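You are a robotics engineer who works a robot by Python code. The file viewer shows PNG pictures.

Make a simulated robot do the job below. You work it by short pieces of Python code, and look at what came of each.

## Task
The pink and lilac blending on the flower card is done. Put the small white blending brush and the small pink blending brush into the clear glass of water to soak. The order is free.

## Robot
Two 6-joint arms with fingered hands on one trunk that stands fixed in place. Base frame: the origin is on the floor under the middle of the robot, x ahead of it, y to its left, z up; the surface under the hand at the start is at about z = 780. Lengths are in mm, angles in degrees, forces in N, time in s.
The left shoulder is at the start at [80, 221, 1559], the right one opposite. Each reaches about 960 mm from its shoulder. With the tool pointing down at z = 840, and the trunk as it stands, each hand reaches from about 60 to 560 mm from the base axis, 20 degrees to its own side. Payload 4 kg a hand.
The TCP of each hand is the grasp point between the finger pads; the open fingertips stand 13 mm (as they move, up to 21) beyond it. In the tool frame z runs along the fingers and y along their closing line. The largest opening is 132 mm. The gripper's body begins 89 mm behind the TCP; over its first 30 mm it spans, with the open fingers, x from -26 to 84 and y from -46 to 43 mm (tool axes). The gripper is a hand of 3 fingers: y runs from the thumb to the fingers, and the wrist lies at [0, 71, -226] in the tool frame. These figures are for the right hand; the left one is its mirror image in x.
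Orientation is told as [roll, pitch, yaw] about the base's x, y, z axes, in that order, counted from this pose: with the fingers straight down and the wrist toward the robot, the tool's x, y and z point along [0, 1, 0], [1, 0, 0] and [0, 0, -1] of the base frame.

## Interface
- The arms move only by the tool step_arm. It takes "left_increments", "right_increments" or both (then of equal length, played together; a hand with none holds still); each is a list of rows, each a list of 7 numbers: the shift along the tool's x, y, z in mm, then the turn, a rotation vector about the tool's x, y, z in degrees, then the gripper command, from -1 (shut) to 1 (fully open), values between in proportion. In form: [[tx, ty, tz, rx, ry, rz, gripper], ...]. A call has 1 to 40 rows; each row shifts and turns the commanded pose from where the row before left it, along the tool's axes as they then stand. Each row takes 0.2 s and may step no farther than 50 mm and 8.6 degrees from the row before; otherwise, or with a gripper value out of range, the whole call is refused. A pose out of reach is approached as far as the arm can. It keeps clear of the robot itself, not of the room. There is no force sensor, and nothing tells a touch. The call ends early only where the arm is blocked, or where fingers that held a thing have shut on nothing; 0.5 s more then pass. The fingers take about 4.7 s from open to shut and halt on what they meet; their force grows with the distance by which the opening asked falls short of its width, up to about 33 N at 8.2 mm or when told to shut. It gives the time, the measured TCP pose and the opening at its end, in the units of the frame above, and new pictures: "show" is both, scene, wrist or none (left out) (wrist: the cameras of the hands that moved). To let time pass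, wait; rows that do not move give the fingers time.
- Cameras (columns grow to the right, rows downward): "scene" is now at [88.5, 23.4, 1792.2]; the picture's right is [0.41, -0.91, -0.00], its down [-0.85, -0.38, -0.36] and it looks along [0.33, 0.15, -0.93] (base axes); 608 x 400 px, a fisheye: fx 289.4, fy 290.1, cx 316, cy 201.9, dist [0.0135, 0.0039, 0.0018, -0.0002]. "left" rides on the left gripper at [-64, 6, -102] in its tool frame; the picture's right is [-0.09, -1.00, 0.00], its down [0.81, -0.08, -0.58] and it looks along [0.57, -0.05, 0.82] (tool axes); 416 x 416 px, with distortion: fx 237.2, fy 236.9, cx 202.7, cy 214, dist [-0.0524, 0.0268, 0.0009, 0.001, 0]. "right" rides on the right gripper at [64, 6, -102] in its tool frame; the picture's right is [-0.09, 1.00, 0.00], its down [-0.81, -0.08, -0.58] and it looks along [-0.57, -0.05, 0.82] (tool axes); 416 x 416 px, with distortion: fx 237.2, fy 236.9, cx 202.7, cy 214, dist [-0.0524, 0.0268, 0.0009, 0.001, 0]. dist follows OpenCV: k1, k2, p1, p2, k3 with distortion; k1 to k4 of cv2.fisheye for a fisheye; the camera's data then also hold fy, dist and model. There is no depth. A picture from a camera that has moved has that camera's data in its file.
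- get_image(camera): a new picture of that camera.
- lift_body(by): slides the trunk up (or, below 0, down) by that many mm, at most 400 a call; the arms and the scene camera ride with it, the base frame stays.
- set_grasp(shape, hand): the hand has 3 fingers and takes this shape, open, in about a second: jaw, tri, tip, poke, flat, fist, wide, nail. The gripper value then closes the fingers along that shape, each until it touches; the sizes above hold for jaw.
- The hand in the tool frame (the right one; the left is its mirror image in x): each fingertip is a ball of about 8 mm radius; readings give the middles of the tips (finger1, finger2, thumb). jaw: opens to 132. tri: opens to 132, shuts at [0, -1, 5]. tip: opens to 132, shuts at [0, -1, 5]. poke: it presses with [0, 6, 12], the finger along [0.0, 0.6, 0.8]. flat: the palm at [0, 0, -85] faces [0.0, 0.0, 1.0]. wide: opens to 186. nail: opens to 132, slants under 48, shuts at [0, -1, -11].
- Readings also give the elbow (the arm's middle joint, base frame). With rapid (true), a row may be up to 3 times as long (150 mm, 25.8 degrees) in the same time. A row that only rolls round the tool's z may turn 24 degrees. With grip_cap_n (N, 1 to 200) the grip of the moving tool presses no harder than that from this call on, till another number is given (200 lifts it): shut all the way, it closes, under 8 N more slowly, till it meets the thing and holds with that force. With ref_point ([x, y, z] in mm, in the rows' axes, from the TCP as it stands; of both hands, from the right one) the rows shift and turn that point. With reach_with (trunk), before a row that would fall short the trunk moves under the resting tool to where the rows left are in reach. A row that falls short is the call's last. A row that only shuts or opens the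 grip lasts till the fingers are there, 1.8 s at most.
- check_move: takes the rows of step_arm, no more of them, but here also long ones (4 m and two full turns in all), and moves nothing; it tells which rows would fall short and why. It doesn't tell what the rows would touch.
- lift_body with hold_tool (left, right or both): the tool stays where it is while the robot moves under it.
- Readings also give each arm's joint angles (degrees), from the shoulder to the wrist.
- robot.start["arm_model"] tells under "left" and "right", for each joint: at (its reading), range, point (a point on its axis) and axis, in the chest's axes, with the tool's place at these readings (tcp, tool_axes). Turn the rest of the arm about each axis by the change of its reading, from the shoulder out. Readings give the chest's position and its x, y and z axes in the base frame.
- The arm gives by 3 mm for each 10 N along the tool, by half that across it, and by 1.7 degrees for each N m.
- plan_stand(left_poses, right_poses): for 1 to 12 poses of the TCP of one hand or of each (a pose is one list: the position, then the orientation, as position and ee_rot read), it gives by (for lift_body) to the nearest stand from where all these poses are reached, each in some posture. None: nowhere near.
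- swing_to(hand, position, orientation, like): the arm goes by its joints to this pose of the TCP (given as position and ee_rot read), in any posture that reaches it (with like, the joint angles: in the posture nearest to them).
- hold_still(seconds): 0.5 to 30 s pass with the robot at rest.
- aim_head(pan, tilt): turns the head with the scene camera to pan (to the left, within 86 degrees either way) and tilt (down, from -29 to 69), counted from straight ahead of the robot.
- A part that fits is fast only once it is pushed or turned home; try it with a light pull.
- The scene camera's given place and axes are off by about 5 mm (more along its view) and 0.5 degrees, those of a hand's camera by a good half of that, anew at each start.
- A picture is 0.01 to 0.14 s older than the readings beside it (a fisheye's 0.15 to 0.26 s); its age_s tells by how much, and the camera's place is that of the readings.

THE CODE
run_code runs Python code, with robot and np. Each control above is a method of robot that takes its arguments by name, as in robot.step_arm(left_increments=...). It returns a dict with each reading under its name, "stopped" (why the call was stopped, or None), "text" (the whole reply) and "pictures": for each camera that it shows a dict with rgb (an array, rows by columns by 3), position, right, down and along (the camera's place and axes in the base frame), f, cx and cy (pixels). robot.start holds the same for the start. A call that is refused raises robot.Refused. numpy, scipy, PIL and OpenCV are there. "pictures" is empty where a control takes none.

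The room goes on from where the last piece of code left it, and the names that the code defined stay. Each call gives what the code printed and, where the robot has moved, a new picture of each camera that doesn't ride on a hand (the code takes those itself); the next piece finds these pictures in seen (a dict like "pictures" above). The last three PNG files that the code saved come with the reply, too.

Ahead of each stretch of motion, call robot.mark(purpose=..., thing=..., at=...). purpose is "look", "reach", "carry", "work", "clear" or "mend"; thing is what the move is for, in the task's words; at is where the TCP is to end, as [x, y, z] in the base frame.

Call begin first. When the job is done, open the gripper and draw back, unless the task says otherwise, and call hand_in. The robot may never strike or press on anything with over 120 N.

Request:
begin()

```text
The code runs in /workdir/runs/start0.
clock: 0.0
left_position: [600.9, 220.9, 942.5]
left_ee_rot: [-0.1, 0.1, 0.0]
left_grip_width: 131.8
left_shape: jaw
left_fingertips: [[-12.2, 74.4, 5.2], [12.1, 74.2, 5.0], [0.1, -75.0, 4.2]]
left_joint angles: [0.0, 38.8, 0.0, 37.1, 0.0, -115.8, 0.0]
left_elbow: [344.1, 218.7, 1290.4]
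right_position: [601.1, -220.8, 942.1]
right_ee_rot: [0.0, 0.1, 0.0]
right_grip_width: 132.1
right_shape: jaw
right_fingertips: [[12.4, 73.9, 4.7], [-12.3, 73.7, 4.7], [-0.5, -75.2, 4.0]]
right_joint angles: [0.0, 38.7, 0.0, 37.3, 0.0, -115.9, 0.0]
right_elbow: [343.5, -220.0, 1287.4]
trunk travel left (down, up): [-811.0, 29.0]
chest position: [4.6, 0.6, 1557.5]
chest axes: [[1.0, 0.0, -0.0036], [0.0, 1.0, 0.0], [0.0036, 0.0, 1.0]]
head pan, tilt: [24.1, 68.8]
at 0 s; pictures: scene
```

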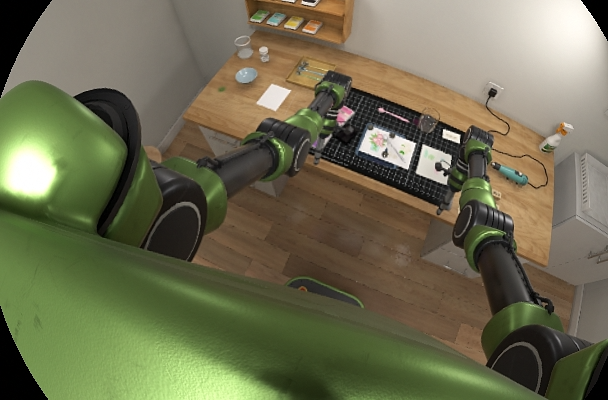

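```python
from PIL import Image
import cv2
print(robot.start.keys())
P={}
for c in ['scene','left','right']:
    r=robot.get_image(camera=c)
    p=r['pictures'][c]
    P[c]=p
    print({k:v for k,v in p.items() if k!='rgb'})
im=Image.fromarray(P['scene']['rgb']).crop((290,60,500,230)).resize((1260,1020),Image.BICUBIC); im.save('s.png')
Image.fromarray(P['left']['rgb']).resize((1040,1040),Image.BICUBIC).save('l.png')
Image.fromarray(P['right']['rgb']).resize((1040,1040),Image.BICUBIC).save('r.png')
print(robot.start['arm_model'])
```

```text
dict_keys(['stopped', 'text', 'clock', 'left_position', 'left_ee_rot', 'left_grip_width', 'left_shape', 'left_fingertips', 'left_joint angles', 'left_elbow', 'right_position', 'right_ee_rot', 'right_grip_width', 'right_shape', 'right_fingertips', 'right_joint angles', 'right_elbow', 'trunk travel left (down, up)', 'chest position', 'chest axes', 'head pan, tilt', 'pictures', 'arm_model'])
{'position': array([  88.5,   23.4, 1792.2]), 'right': array([ 0.4087, -0.9127, -0.0015]), 'down': array([-0.8519, -0.3809, -0.3593]), 'along': array([ 0.3274,  0.1481, -0.9332]), 'f': 289.4, 'cx': 316.0, 'cy': 201.9, 'fy': 290.1, 'dist': array([ 0.0135,  0.0039,  0.0018, -0.0002]), 'model': 'fisheye', 'age_s': 0.171}
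{'position': array([ 605.7,  156.8, 1042.6]), 'right': array([-0.9957, -0.0922,  0.0014]), 'down': array([-0.0746,  0.8147,  0.5752]), 'along': array([-0.0542,  0.5726, -0.818 ]), 'f': 237.2, 'cx': 202.7, 'cy': 214.0, 'fy': 236.9, 'dist': array([-0.0524,  0.0268,  0.0009,  0.001 ,  0.    ]), 'model': 'radial', 'age_s': 0.035}
{'position': array([ 606. , -156.7, 1043.5]), 'right': array([ 9.957e-01, -9.220e-02, -6.000e-04]), 'down': array([-0.075 , -0.8138,  0.5763]), 'along': array([-0.0537, -0.5737, -0.8173]), 'f': 237.2, 'cx': 202.7, 'cy': 214.0, 'fy': 236.9, 'dist': array([-0.0524,  0.0268,  0.0009,  0.001 ,  0.    ]), 'model': 'radial', 'age_s': 0.036}
{'left': {'at': [0.0, 38.83, 0.0, 37.06, 0.0, -115.75, 0.0], 'range': [[-107.0, 107.0], [-66.0, 124.0], [0.0, 0.0], [2.0, 147.0], [-164.0, 164.0], [-115.0, 115.0], [-172.0, 172.0]], 'point': [[74.0, 220.8, 104.0], [74.4, 220.8, 0.4], [145.3, 220.8, -87.0], [340.0, 220.8, -267.0], [437.2, 220.8, -330.1], [662.9, 220.8, -386.0], [618.2, 220.8, -439.9]], 'axis': [[-0.0036, 0.0, 1.0], [0.0, -1.0, 0.0], [0.0, 0.0, 0.0], [0.0, -1.0, 0.0], [-0.9707, 0.0, 0.2403], [0.0, -1.0, 0.0], [0.6382, 0.0, 0.7698]], 'slides': [False, False, False, False, False, False, False], 'tcp': [593.5, 220.8, -612.0], 'tool_axes': [[0.0, 1.0, 0.0], [1.0, 0.0, 0.0059], [0.0059, 0.0, -1.0]]}, 'right': {'at': [0.01, 38.74, 0.0, 37.34, -0.01, -115.94, -0.01], 'range': [[-107.0, 107.0], [-66.0, 124.0], [0.0, 0.0], [2.0, 147.0], [-164.0, 164.0], [-115.0, 115.0], [-172.0, 172.0]], 'point': [[74.0, -220.9, 104.0], [74.4, -220.9, 0.4], [145.1, -220.9, -87.1], [339.6, -220.9, -267.4], [436.9, -220.9, -330.2], [662.9, -220.9, -385.4], [618.2, -220.9, -439.2]], 'axis': [[0.0036, 0.0, -1.0], [-0.0001, -1.0, 0.0], [0.0, 0.0, 0.0], [-0.0001, -1.0, 0.0], [0.9715, -0.0001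, -0.2371], [-0.0001, -1.0, 0.0001], [-0.6382, 0.0, -0.7699]], 'slides': [False, False, False, False, False, False, False], 'tcp': [593.5, -220.9, -611.4], 'tool_axes': [[0.0, 1.0, 0.0], [1.0, 0.0, 0.006], [0.006, 0.0, -1.0]]}}
at 0 s; pictures: s.png, l.png, r.png
```

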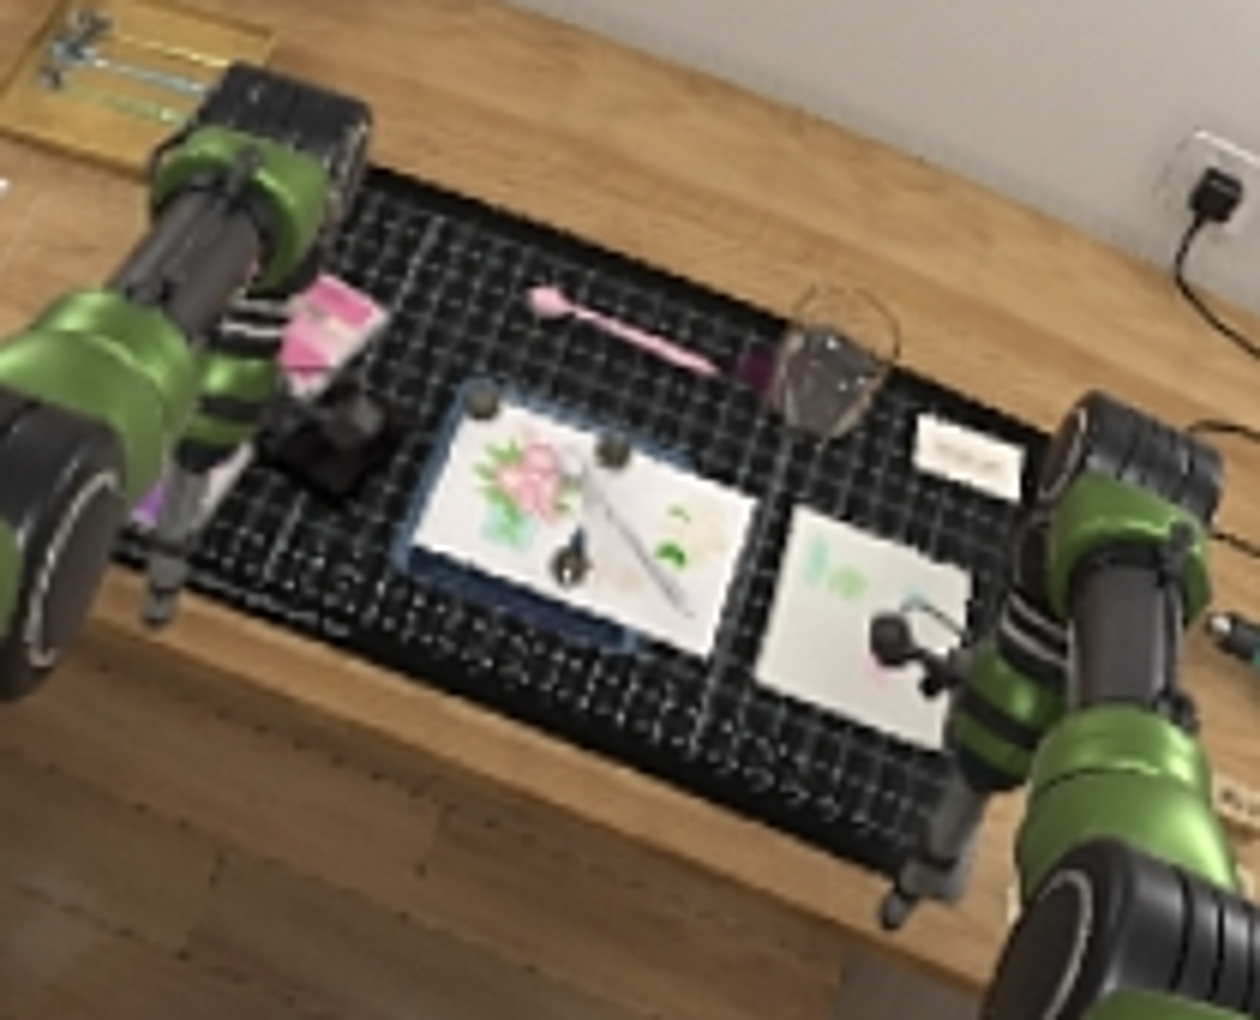

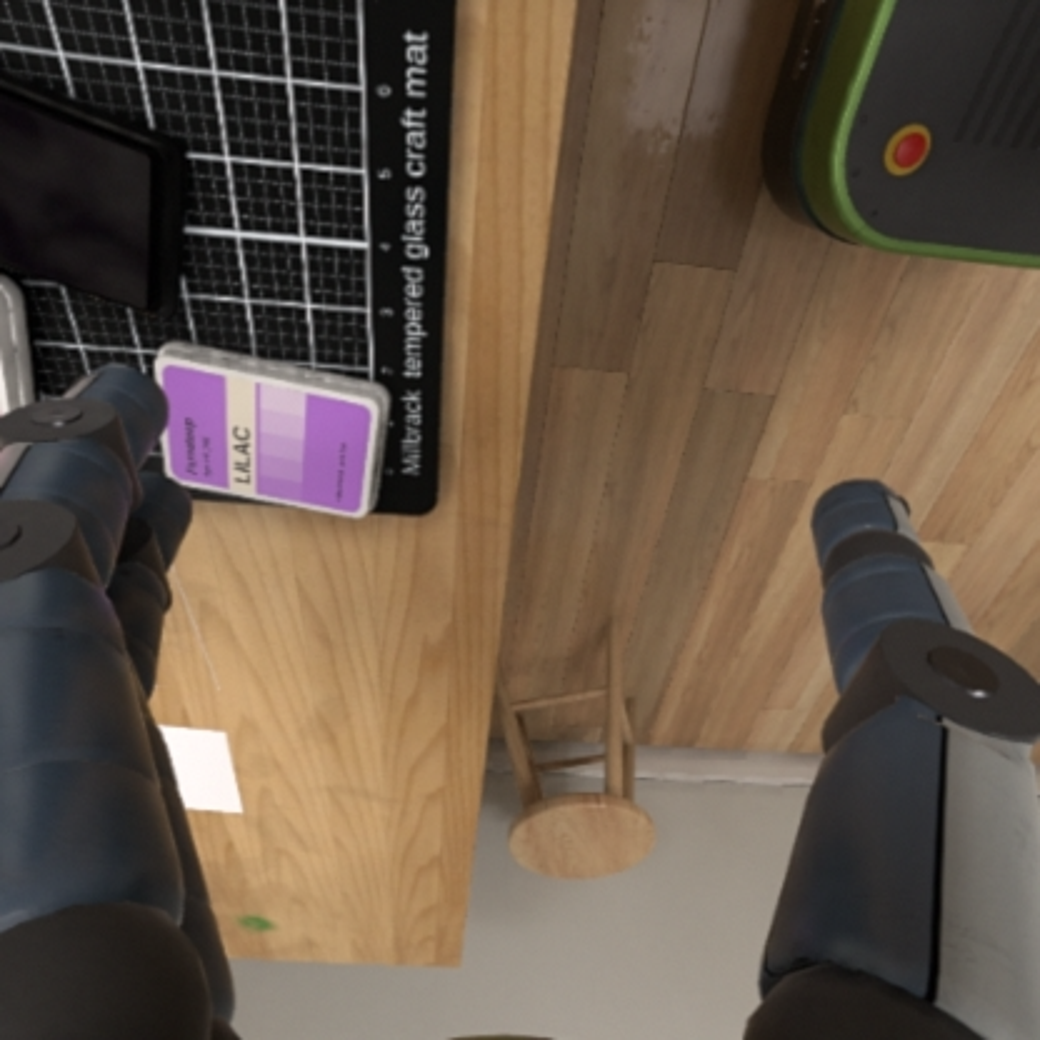

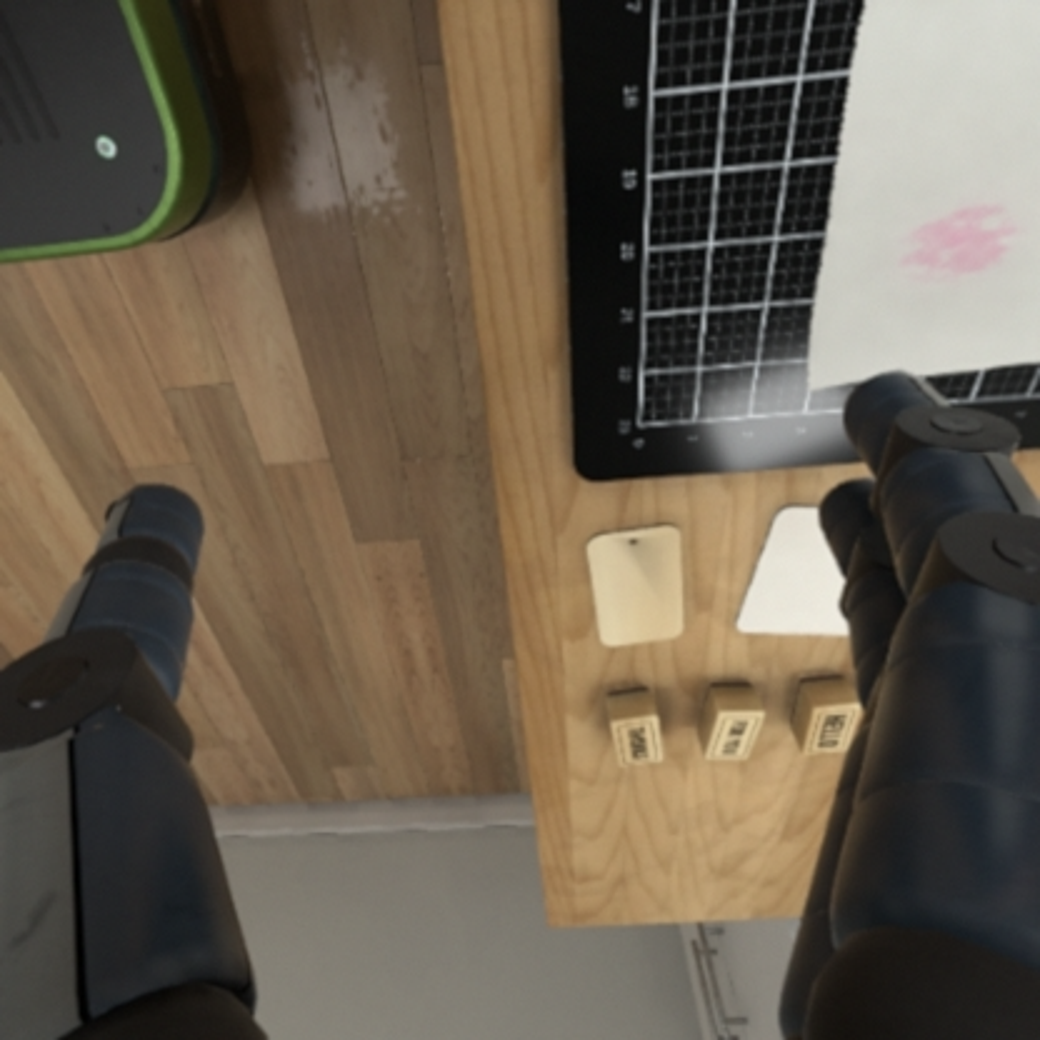

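```python
from scipy.spatial.transform import Rotation as Rot
def Kof(p): return np.array([[p['f'],0,p['cx']],[0,p.get('fy',p['f']),p['cy']],[0,0,1.]])
def Rc(p): return np.array([p['right'],p['down'],p['along']]).T
def ray(p,u,v):
    pt=np.array([[[u,v]]],float)
    if p.get('model')=='fisheye': n=cv2.fisheye.undistortPoints(pt,Kof(p),np.array(p['dist'],float))
    else: n=cv2.undistortPoints(pt,Kof(p),np.array(p['dist'],float))
    d=Rc(p)@np.array([n[0,0,0],n[0,0,1],1.]); return d/np.linalg.norm(d)
def onz(p,u,v,z):
    d=ray(p,u,v); o=np.array(p['position']); return o+d*(z-o[2])/d[2]
def proj(p,X):
    X=np.atleast_2d(np.array(X,float)); Xc=(X-np.array(p['position']))@Rc(p)
    if p.get('model')=='fisheye': uv,_=cv2.fisheye.projectPoints(Xc.reshape(-1,1,3),np.zeros(3),np.zeros(3),Kof(p),np.array(p['dist'],float))
    else: uv,_=cv2.projectPoints(Xc.reshape(-1,1,3),np.zeros(3),np.zeros(3),Kof(p),np.array(p['dist'],float))
    return uv.reshape(-1,2)
def avg(c,n=8):
    ps=[robot.get_image(camera=c)['pictures'][c] for i in range(n)]
    p=dict(ps[-1]); p['rgb']=np.mean([q['rgb'].astype(float) for q in ps],0).round().astype(np.uint8); return p
def crop(p,box,s,name):
    im=Image.fromarray(p['rgb']).crop(box); im=im.resize((int(im.width*s),int(im.height*s)),Image.LANCZOS); im.save(name); return im
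S0=avg('scene',10)
crop(S0,(350,95,450,175),12,'s.png')
crop(S0,(220,0,380,120),8,'s2.png')
crop(S0,(420,90,590,230),7,'s3.png')
np.set_printoptions(precision=1,suppress=True)
f=lambda u,v,z:onz(S0,290+(u+.5)/6-.5,60+(v+.5)/6-.5,z)
for n,u,v,z in [('pink head',545,300,795),('pink end',715,370,790),('white head',570,465,800),('white end',692,613,792),('glass base',820,400,785),('rim',845,330,880)]:
    print(n,f(u,v,z))
```

```text
pink head [956.4  99.4 795. ]
pink end [957.8 -37.2 790. ]
white head [817.4  37.7 800. ]
white end [746.3 -76.6 792. ]
glass base [ 974.8 -120.   785. ]
rim [ 962.  -110.1  880. ]
at 0 s; pictures: s.png, s2.png, s3.png
```

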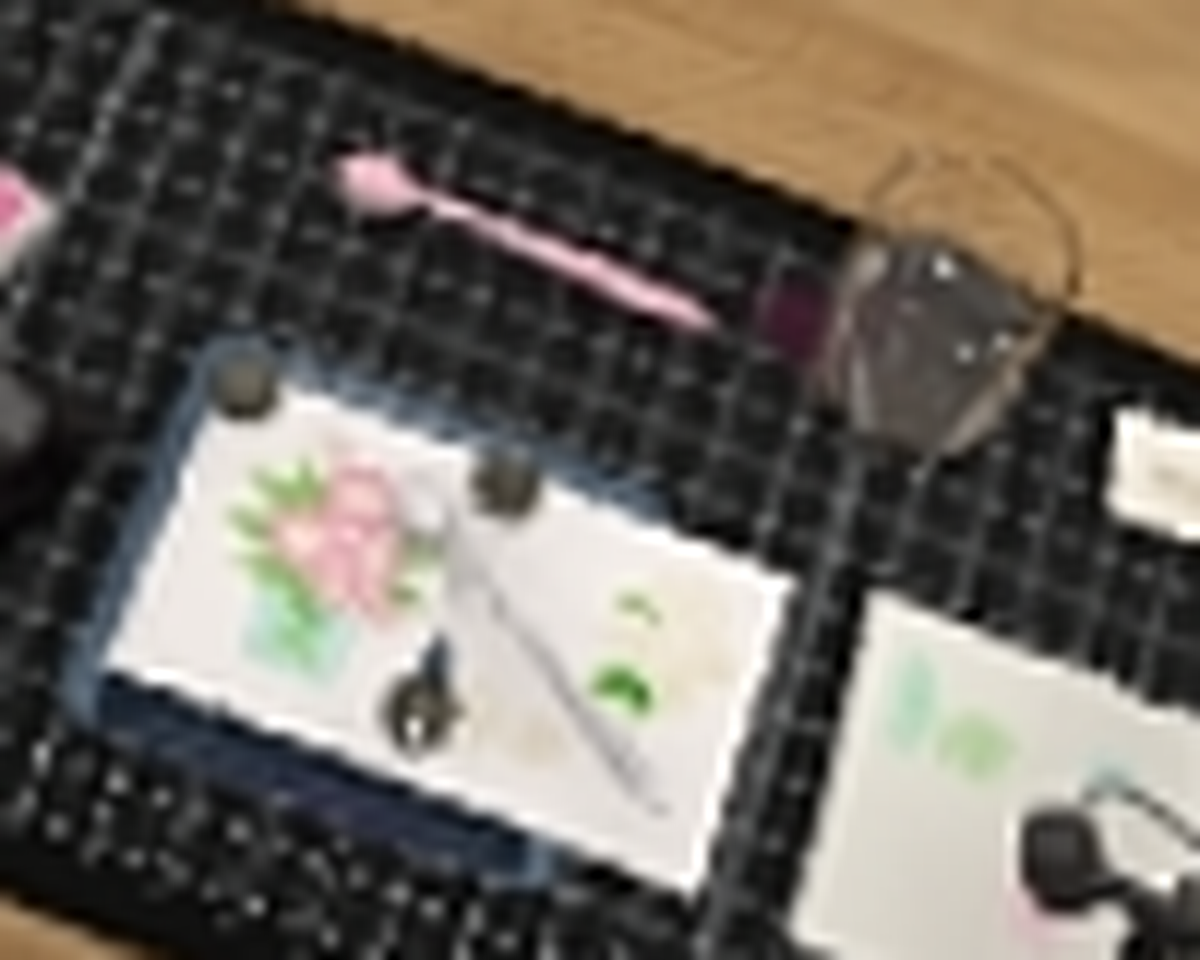

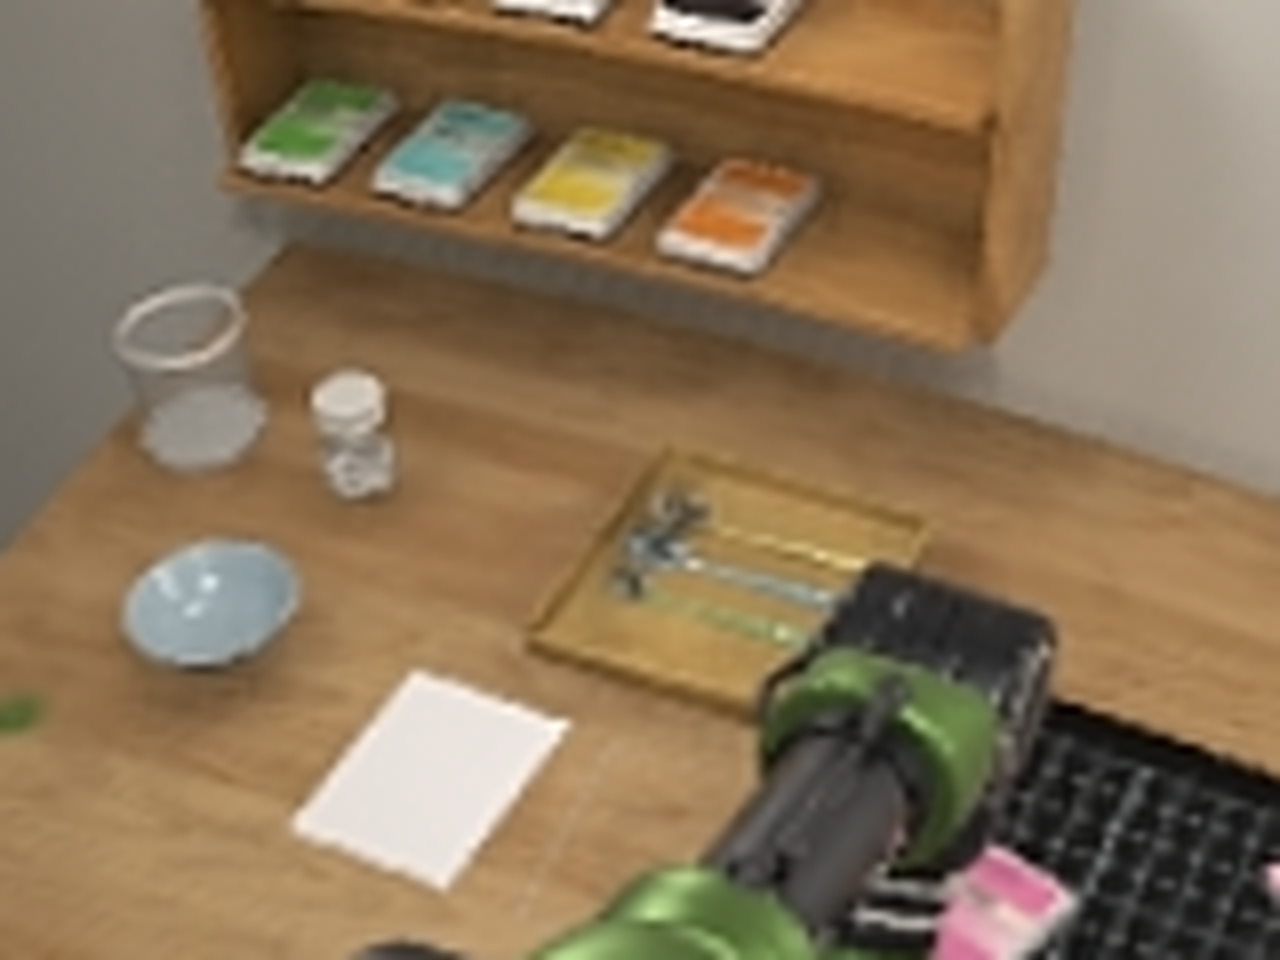

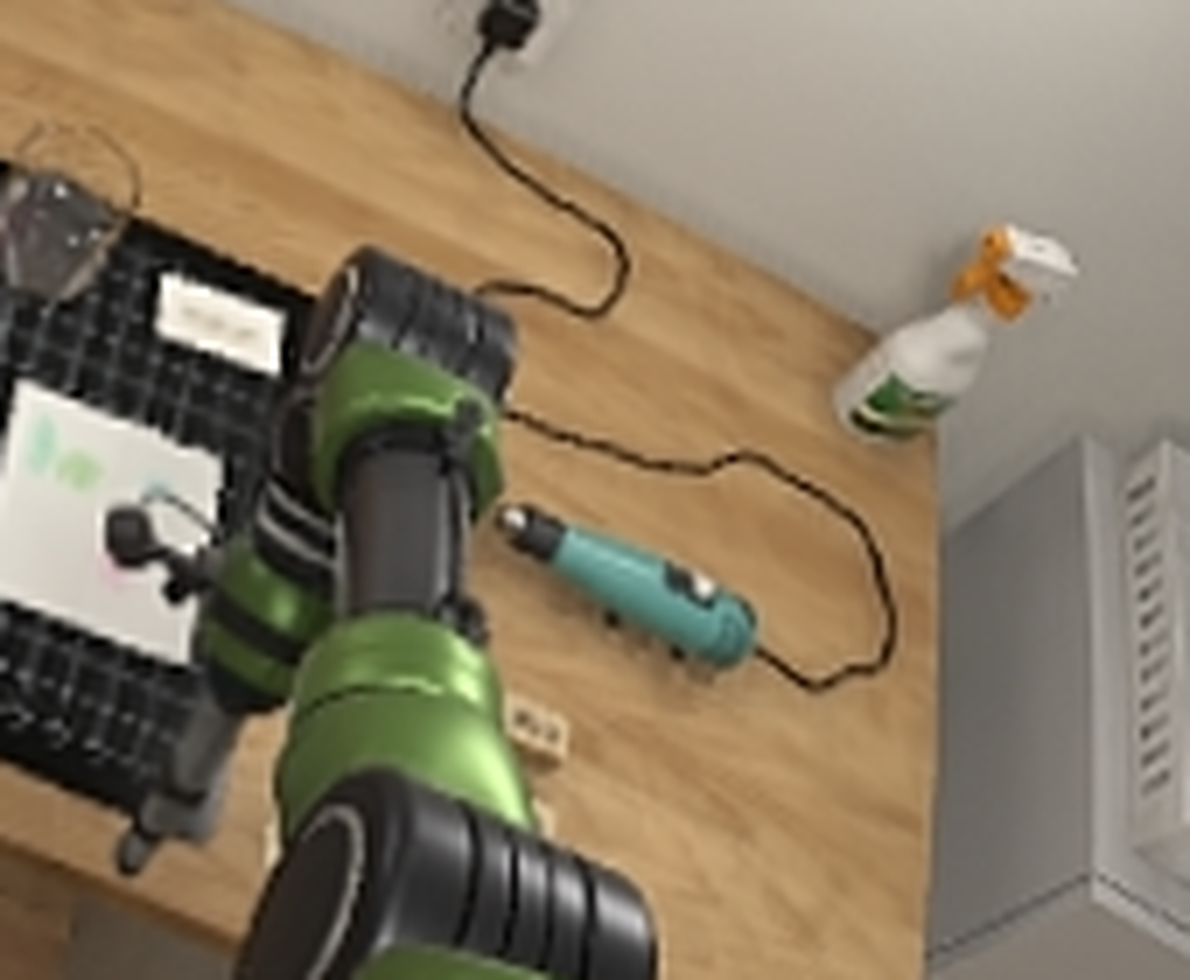

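```python
L0=avg('left',6); R0=avg('right',6)
def ortho(p,x0,x1,y0,y1,z,s=2.0):
    xs=np.arange(x1,x0,-1/s); ys=np.arange(y1,y0,-1/s)
    Y,X=np.meshgrid(ys,xs)
    pts=np.stack([X.ravel(),Y.ravel(),np.full(X.size,z)],1)
    uv=proj(p,pts).reshape(X.shape+(2,)).astype(np.float32)
    Xc=((pts-np.array(p['position']))@Rc(p)).reshape(X.shape+(3,))
    o=cv2.remap(p['rgb'],uv[...,0],uv[...,1],cv2.INTER_CUBIC)
    if p.get('model')!='fisheye':
        o[(Xc[...,2]<=0)|(np.hypot(Xc[...,0],Xc[...,1])>1.5*Xc[...,2])]=0
    return o
def gridded(o,x0,x1,y0,y1,s,step=50,lines=False):
    o=o.copy()
    for x in np.arange(np.ceil(x0/step)*step,x1,step):
        r=int((x1-x)*s); cv2.line(o,(0,r),(o.shape[1] if lines else 10,r),(255,255,0),1); cv2.putText(o,str(int(x)),(12,r+4),0,0.45,(255,60,0),1)
        for y in np.arange(np.ceil(y0/step)*step,y1,step):
            cv2.drawMarker(o,(int((y1-y)*s),r),(255,0,0),0,7,1)
    for y in np.arange(np.ceil(y0/step)*step,y1,step):
        c=int((y1-y)*s); cv2.putText(o,str(int(y)),(c-14,14),0,0.45,(255,60,0),1)
    return o
box=(560,1200,-400,400)
Image.fromarray(gridded(ortho(S0,*box,784,1.6),*box,1.6)).save('s.png')
box=(560,850,-400,400)
o=np.maximum(ortho(L0,*box,784,1.6),ortho(R0,*box,784,1.6))
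Image.fromarray(gridded(o,*box,1.6)).save('l.png')
print(proj(S0,[[601-75,-221,938],[601-75,221,938]]))
```

```text
[[437.7 210.2]
 [315.9 160. ]]
at 0 s; pictures: s.png, l.png
```

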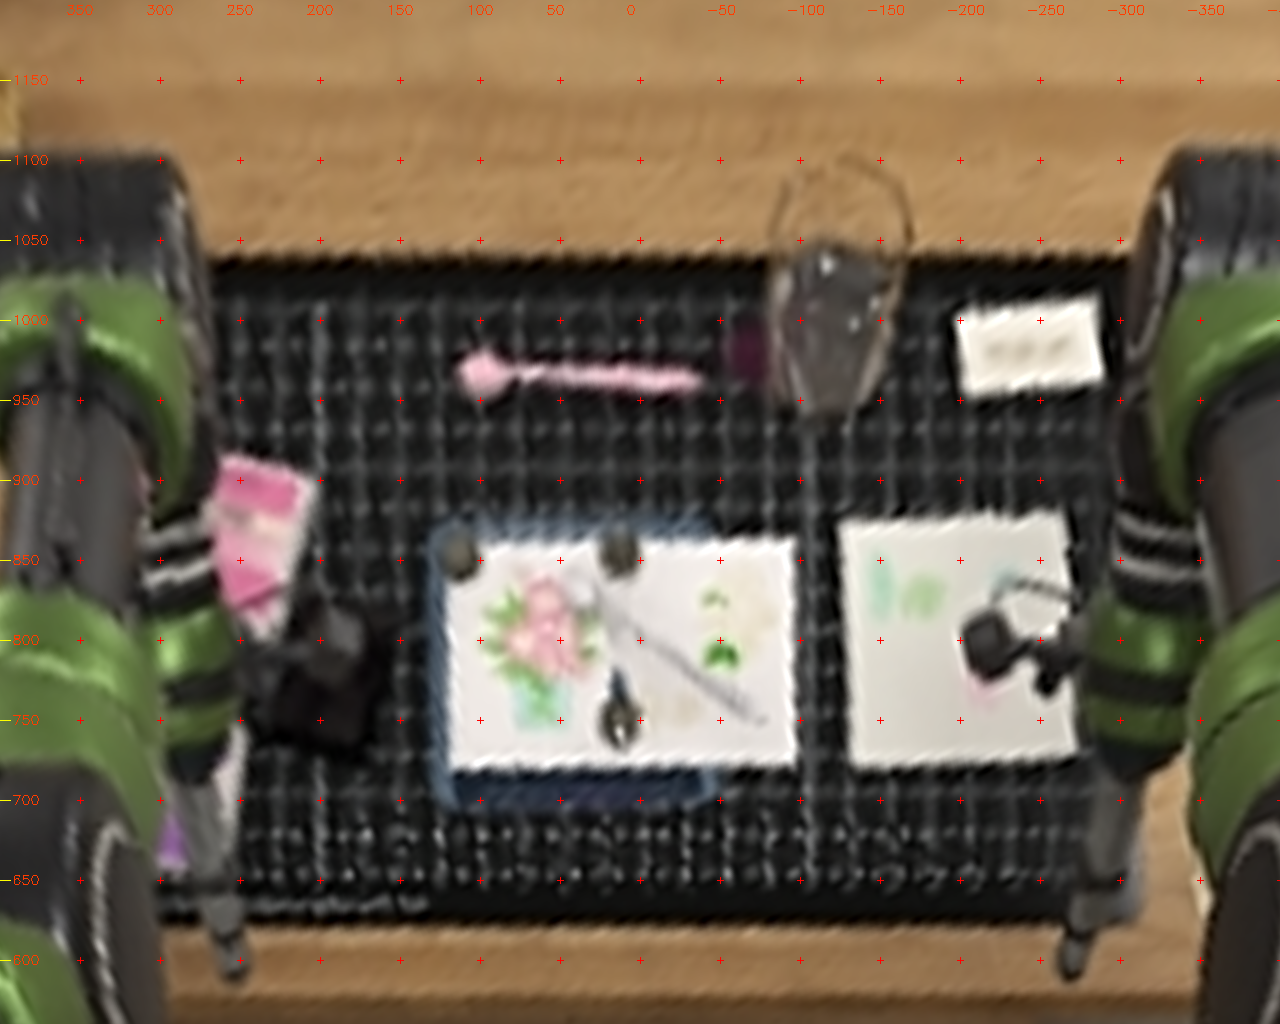

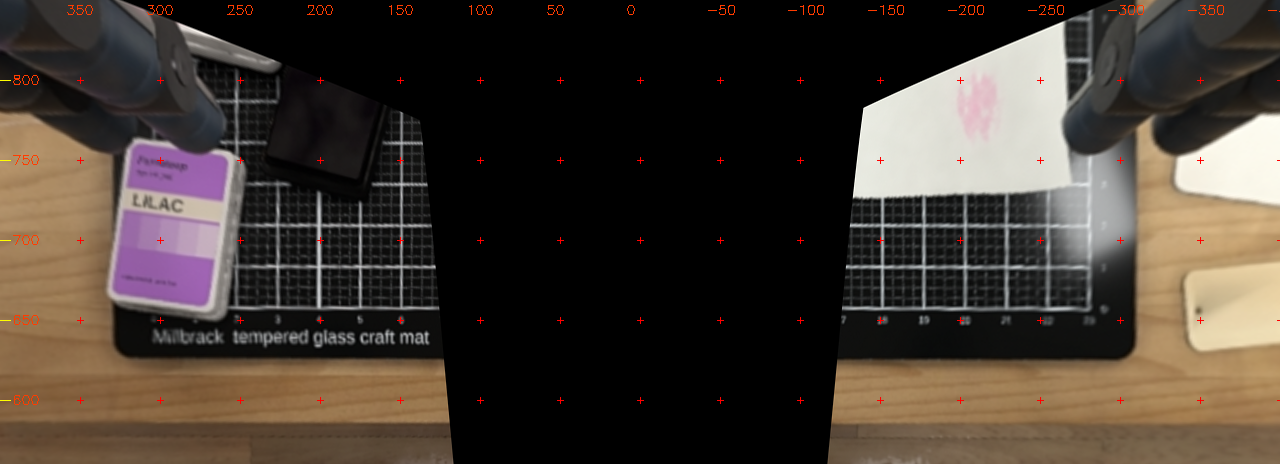

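```python
from scipy.optimize import least_squares
AM=robot.start['arm_model']
R_ref=np.array([[0,1,0],[1,0,0],[0,0,-1.]]).T
def rpy2R(e): return Rot.from_euler('xyz',e,degrees=True).as_matrix()@R_ref
def R2rpy(R): return Rot.from_matrix(R@R_ref.T).as_euler('xyz',degrees=True)
CH0=np.array(robot.start['chest position']); CA=np.array(robot.start['chest axes']).T
def fk(h,q,ch,pts=False):
    m=AM[h]; R=np.eye(3); t=np.zeros(3); P=[]
    for i in range(7):
        a=np.array(m['axis'][i],float); p=np.array(m['point'][i],float)
        P.append(CA@(R@p+t)+ch)
        if np.linalg.norm(a)<.5: continue
        Ri=Rot.from_rotvec(a/np.linalg.norm(a)*np.radians(q[i]-m['at'][i])).as_matrix()
        t=t+R@(p-Ri@p); R=R@Ri
    T=np.array(m['tool_axes']).T; U,_,V=np.linalg.svd(CA@R@T)
    out=(CA@(R@np.array(m['tcp'])+t)+ch, U@V)
    return out+(np.array(P),) if pts else out
IDX=[0,1,3,4,5,6]
def ik(h,p,R,ch,q0):
    rg=np.array(AM[h]['range'])[IDX].copy(); rg[2,0]=12.5
    def full(x): q=np.zeros(7); q[IDX]=x; return q
    def res(x):
        pp,RR=fk(h,full(x),ch); return np.r_[pp-p,200*Rot.from_matrix(RR@R.T).as_rotvec()]
    s=least_squares(res,np.clip(np.array(q0,float)[IDX],rg[:,0]+.01,rg[:,1]-.01),bounds=(rg[:,0],rg[:,1]))
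    return full(s.x),np.linalg.norm(s.fun)
def Rz(a): return Rot.from_euler('z',a,degrees=True).as_matrix()
def Ry(a): return Rot.from_euler('y',a,degrees=True).as_matrix()
def Rx(a): return Rot.from_euler('x',a,degrees=True).as_matrix()
print(fk('right',robot.start['right_joint angles'],CH0))
def tri(obs):
    A=np.zeros((3,3));b=np.zeros(3)
    for p,u,v in obs:
        d=ray(p,u,v);M=np.eye(3)-np.outer(d,d);A+=M;b+=M@np.array(p['position'])
    X=np.linalg.solve(A,b); return X,[np.round(proj(p,X)[0]-[u,v],1) for p,u,v in obs]
print('estop',tri([(L0,363,59.5),(S0,302,290)]))
for dz in (-520,-560,-600):
    ch=CH0+[0,0,dz]
    Rw=Rz(147)@R_ref
    print(dz,'white',ik('right',np.array([775,-40,790]),Rw,ch,[-20,70,0,50,30,-80,130]),ik('right',np.array([775,-40,790]),Rw,ch,[-20,70,0,50,-30,-80,-130]))
    for t in (32,35,38):
        Rp=Rz(-2)@Ry(-t)@Rz(180)@R_ref
        print('  pink',t,ik('right',np.array([962,10,797]),Rp,ch,[-20,70,0,30,-40,-30,-130]),ik('left',np.array([962,10,797]),Rp,ch,[-20,70,0,30,-40,-30,-130]))
for t in (25,30,33,36,39,42):
    Rp=Rz(-2)@Ry(-t)@Rz(180)@R_ref
    pose=[962,10,797]+list(R2rpy(Rp))
    print(t,robot.plan_stand(right_poses=[pose])['text'],'|',robot.plan_stand(left_poses=[pose])['text'])
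```

```text
(array([ 595.4, -220.2,  943.4]), array([[ 0.,  1.,  0.],
       [ 1., -0.,  0.],
       [ 0.,  0., -1.]]))
estop (array([147.9, 132.7, 249.1]), [array([-0. ,  0.1]), array([0.1, 0. ])])
-520 white (array([-15.7,  53.8,   0. ,  72.6, -12.3, -84.6, 172. ]), np.float64(181.65067005892337)) (array([ -19. ,   62.4,    0. ,   53.9,  -30.4,  -89.2, -135.1]), np.float64(3.783882458489537e-13))
  pink 32 (array([ -18.2,   76.6,    0. ,   12.5,  -51. ,  -23.1, -125.1]), np.float64(21.541605364576554)) (array([ -16.1,   76.7,    0. ,   12.5,  -39.9,  -20. , -137.6]), np.float64(14.083329755854681))
  pink 35 (array([ -18.5,   76. ,    0. ,   12.5,  -57.9,  -22. , -118.7]), np.float64(16.90725062563449)) (array([ -16.3,   76.1,    0. ,   12.5,  -46.8,  -18.4, -131. ]), np.float64(9.056723240219814))
  pink 38 (array([ -18.7,   75.3,    0. ,   12.5,  -65.8,  -21.2, -111.3]), np.float64(12.662362507203543)) (array([ -16.5,   75.4,    0. ,   12.5,  -55.6,  -16.9, -122.6]), np.float64(4.405216382384087))
-560 white (array([-17.4,  56.6,   0. ,  74.3, -17.6, -89.1, 172. ]), np.float64(178.33005247527197)) (array([ -19. ,   65.8,    0. ,   54. ,  -30.4,  -92.1, -136.9]), np.float64(4.965405035083563e-13))
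  pink 32 (array([ -18.3,   79.8,    0. ,   12.5,  -45.8,  -25.6, -130.9]), np.float64(18.178479693864062)) (array([ -16.1,   79.9,    0. ,   12.5,  -34.8,  -23. , -143.1]), np.float64(10.798364563298515))
  pink 35 (array([ -18.5,   79.2,    0. ,   12.5,  -51.7,  -24.3, -125.6]), np.float64(13.143279478104281)) (array([ -16.3,   79.4,    0. ,   12.5,  -40.3,  -21.2, -138. ]), np.float64(5.364672032789772))
  pink 38 (array([ -18.8,   78.5,    0. ,   12.5,  -58.5,  -23.3, -119.3]), np.float64(8.453231366800996)) (array([ -16.5,   78.7,    0. ,   12.5,  -47.1,  -19.6, -131.5]), np.float64(0.2545521921241772))
-600 white (array([-18.8,  59.8,   0. ,  75. , -21.9, -92.7, 172. ]), np.float64(174.40885185342404)) (array([ -19. ,   69.7,    0. ,   53. ,  -30.5,  -94.6, -138.3]), np.float64(4.881966867406013e-13))
  pink 32 (array([ -18.3,   82.9,    0. ,   12.5,  -41.7,  -28. , -135.7]), np.float64(16.65584602390242)) (array([ -16.1,   83.1,    0. ,   12.5,  -31.1,  -25.9, -147.2]), np.float64(9.391902918729063))
  pink 35 (array([ -18.6,   82.3,    0. ,   12.5,  -46.7,  -26.7, -131.2]), np.float64(11.275899459551875)) (array([ -16.4,   82.6,    0. ,   12.5,  -35.5,  -24. , -143.2]), np.float64(3.61806493262429))
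  pink 38 (array([ -18.9,   81.7,    0. ,   12.5,  -52.5,  -25.4, -125.9]), np.float64(6.198821915896021)) (array([ -16.6,   77.8,    0. ,   21.2,  -34.8,  -25.5, -144.8]), np.float64(1.039900778870679e-12))
25 by: None | by: None
30 by: None | by: None
33 by: None | by: None
36 by: None | by: None
39 by: None | by: None
42 by: None | by: None
at 0 s; pictures: scene
```

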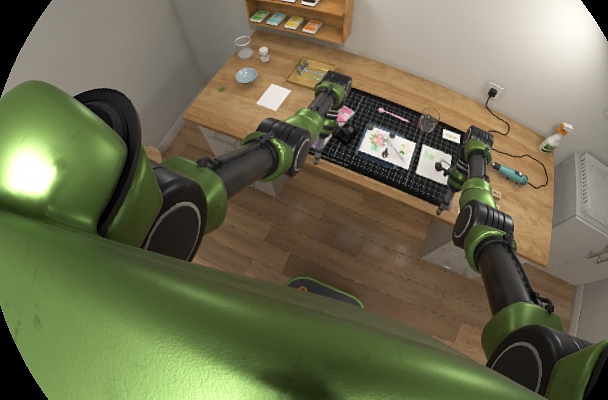

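```python
def ps(h,p,R):
    r=robot.plan_stand(**{h+'_poses':[list(map(float,p))+list(map(float,R2rpy(R)))]}); return r['by']
for h in ('right','left'):
    print(h,'white',ps(h,[775,-40,790],Rz(147)@R_ref))
    for t in (0,10,20,30,40,50,60):
        Rp=Rz(-2)@Ry(-t)@Rz(180)@R_ref
        lo,hi=740,1040; b=None
        for i in range(6):
            m=(lo+hi)/2; bb=ps(h,[m,10,795],Rp)
            if bb is None: hi=m
            else: lo=m;b=bb
        print(h,t,lo,b)
```

```text
right white -500.0
right 0 791.5625 -500.0
right 10 829.0625 -500.0
right 20 861.875 -500.0
right 30 894.6875 -600.0
right 40 918.125 -600.0
right 50 936.875 -700.0
right 60 950.9375 -700.0
left white -500.0
left 0 800.9375 -500.0
left 10 838.4375 -500.0
left 20 875.9375 -600.0
left 30 904.0625 -600.0
left 40 927.5 -600.0
left 50 950.9375 -700.0
left 60 960.3125 -700.0
at 0 s; pictures: scene
```

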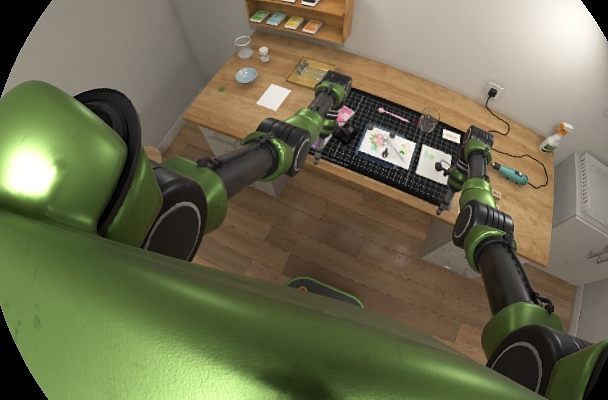

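```python
st=robot.start
def rowto(p0,R0_,p1,R1,g):
    return list(map(float,np.r_[R0_.T@(np.array(p1)-np.array(p0)),Rot.from_matrix(R0_.T@R1).as_rotvec(degrees=True),g]))
p0=np.array(st['right_position']); Ra=rpy2R(st['right_ee_rot'])
sh=CH0+CA@np.array([74.4,-220.9,.4]); W=np.array([0,71,-226.])
w=p0+Ra@W; d=(w-sh); print(np.linalg.norm(d)); d/=np.linalg.norm(d)
for e in (3,6,9,12,15,18,21,25,35):
    print(e,robot.check_move(right_increments=[rowto(p0,Ra,p0+d*e,Ra,1)])['text'])
```

```text
709.9761934793909
3 every row is in reach
right fingertips at the last pose, as now bent (base frame): [[675.0, -209.0, 937.0], [675.0, -233.0, 937.0], [526.0, -221.0, 938.0]]
6 every row is in reach
right fingertips at the last pose, as now bent (base frame): [[677.0, -209.0, 936.0], [677.0, -233.0, 936.0], [528.0, -221.0, 937.0]]
9 every row is in reach
right fingertips at the last pose, as now bent (base frame): [[680.0, -209.0, 934.0], [680.0, -233.0, 934.0], [531.0, -221.0, 935.0]]
12 every row is in reach
right fingertips at the last pose, as now bent (base frame): [[682.0, -209.0, 932.0], [682.0, -233.0, 932.0], [533.0, -221.0, 933.0]]
15 every row is in reach
right fingertips at the last pose, as now bent (base frame): [[685.0, -209.0, 931.0], [685.0, -233.0, 931.0], [536.0, -221.0, 932.0]]
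18 every row is in reach
right fingertips at the last pose, as now bent (base frame): [[687.0, -209.0, 929.0], [687.0, -233.0, 929.0], [538.0, -221.0, 930.0]]
21 right hand would fall short: row 1 (row 1: the arm is stretched; short by 6.0 mm and 0.0 degrees; no clear posture reaches the last pose from here; it does with the tool turned by [21.0, -21.0, 0.0] degrees about the base axes; with reach_with the robot looks for a place from which the rows are in reach)
right fingertips at the last pose, as now bent (base frame): [[690.0, -209.0, 927.0], [690.0, -233.0, 927.0], [541.0, -221.0, 928.0]]
25 right hand would fall short: row 1 (row 1: the arm is stretched; short by 10.0 mm and 0.0 degrees; no clear posture reaches the last pose from here; it does with the tool turned by [21.0, -21.0, 0.0] degrees about the base axes; with reach_with the robot looks for a place from which the rows are in reach)
right fingertips at the last pose, as now bent (base frame): [[693.0, -209.0, 925.0], [693.0, -233.0, 925.0], [544.0, -221.0, 926.0]]
35 right hand would fall short: row 1 (row 1: the arm is stretched; short by 20.0 mm and 0.0 degrees; the last pose is in reach with the trunk moved by -50.0 mm; with reach_with the robot looks for a place from which the rows are in reach)
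right fingertips at the last pose, as now bent (base frame): [[702.0, -209.0, 920.0], [702.0, -233.0, 920.0], [553.0, -221.0, 921.0]]
at 0 s; pictures: scene
```

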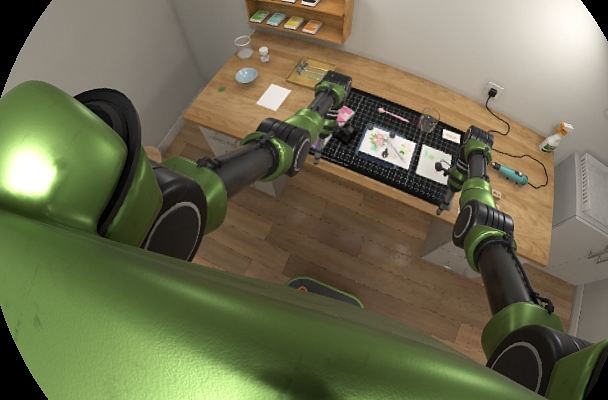

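```python
robot.mark(purpose="look",thing="the two blending brushes and the glass of water",at=[601,-221,942])
st=robot.aim_head(pan=0,tilt=38)
print(st['text'])
S1=avg('scene',10)
print({k:v for k,v in S1.items() if k!='rgb'})
c=proj(S1,[880,-10,790])[0]; print(c)
crop(S1,(int(c[0])-55,int(c[1])-42,int(c[0])+55,int(c[1])+42),11,'s.png')
box=(660,1120,-300,300)
Image.fromarray(gridded(ortho(S1,*box,786,2),*box,2)).save('s2.png')
```

```text
clock: 1.4
left_position: [600.5, 221.1, 942.2]
left_ee_rot: [-0.1, 0.1, 0.0]
left_grip_width: 131.8
left_shape: jaw
left_fingertips: [[-12.2, 74.4, 5.2], [12.1, 74.2, 5.0], [0.1, -75.0, 4.2]]
left_joint angles: [0.0, 38.9, 0.0, 36.9, 0.0, -115.7, 0.0]
left_elbow: [344.1, 218.7, 1290.4]
right_position: [600.7, -220.7, 941.8]
right_ee_rot: [0.0, 0.1, 0.0]
right_grip_width: 132.1
right_shape: jaw
right_fingertips: [[12.4, 73.9, 4.7], [-12.3, 73.7, 4.7], [-0.5, -75.2, 4.0]]
right_joint angles: [0.0, 38.8, 0.0, 37.2, 0.0, -115.9, 0.0]
right_elbow: [343.5, -220.0, 1287.4]
trunk travel left (down, up): [-811.0, 29.0]
chest position: [4.6, 0.7, 1557.5]
chest axes: [[1.0, 0.0, -0.0036], [0.0, 1.0, 0.0], [0.0036, 0.0, 1.0]]
head pan, tilt: [-0.1, 38.0]
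{'position': array([ 125.6,   -0. , 1832.2]), 'right': array([-0., -1.,  0.]), 'down': array([-0.6,  0. , -0.8]), 'along': array([ 0.8, -0. , -0.6]), 'f': 289.4, 'cx': 316.0, 'cy': 201.9, 'fy': 290.1, 'dist': array([ 0.,  0.,  0., -0.]), 'model': 'fisheye', 'age_s': 0.168}
[318.  282.3]
at 1 s; pictures: scene, s.png, s2.png
```

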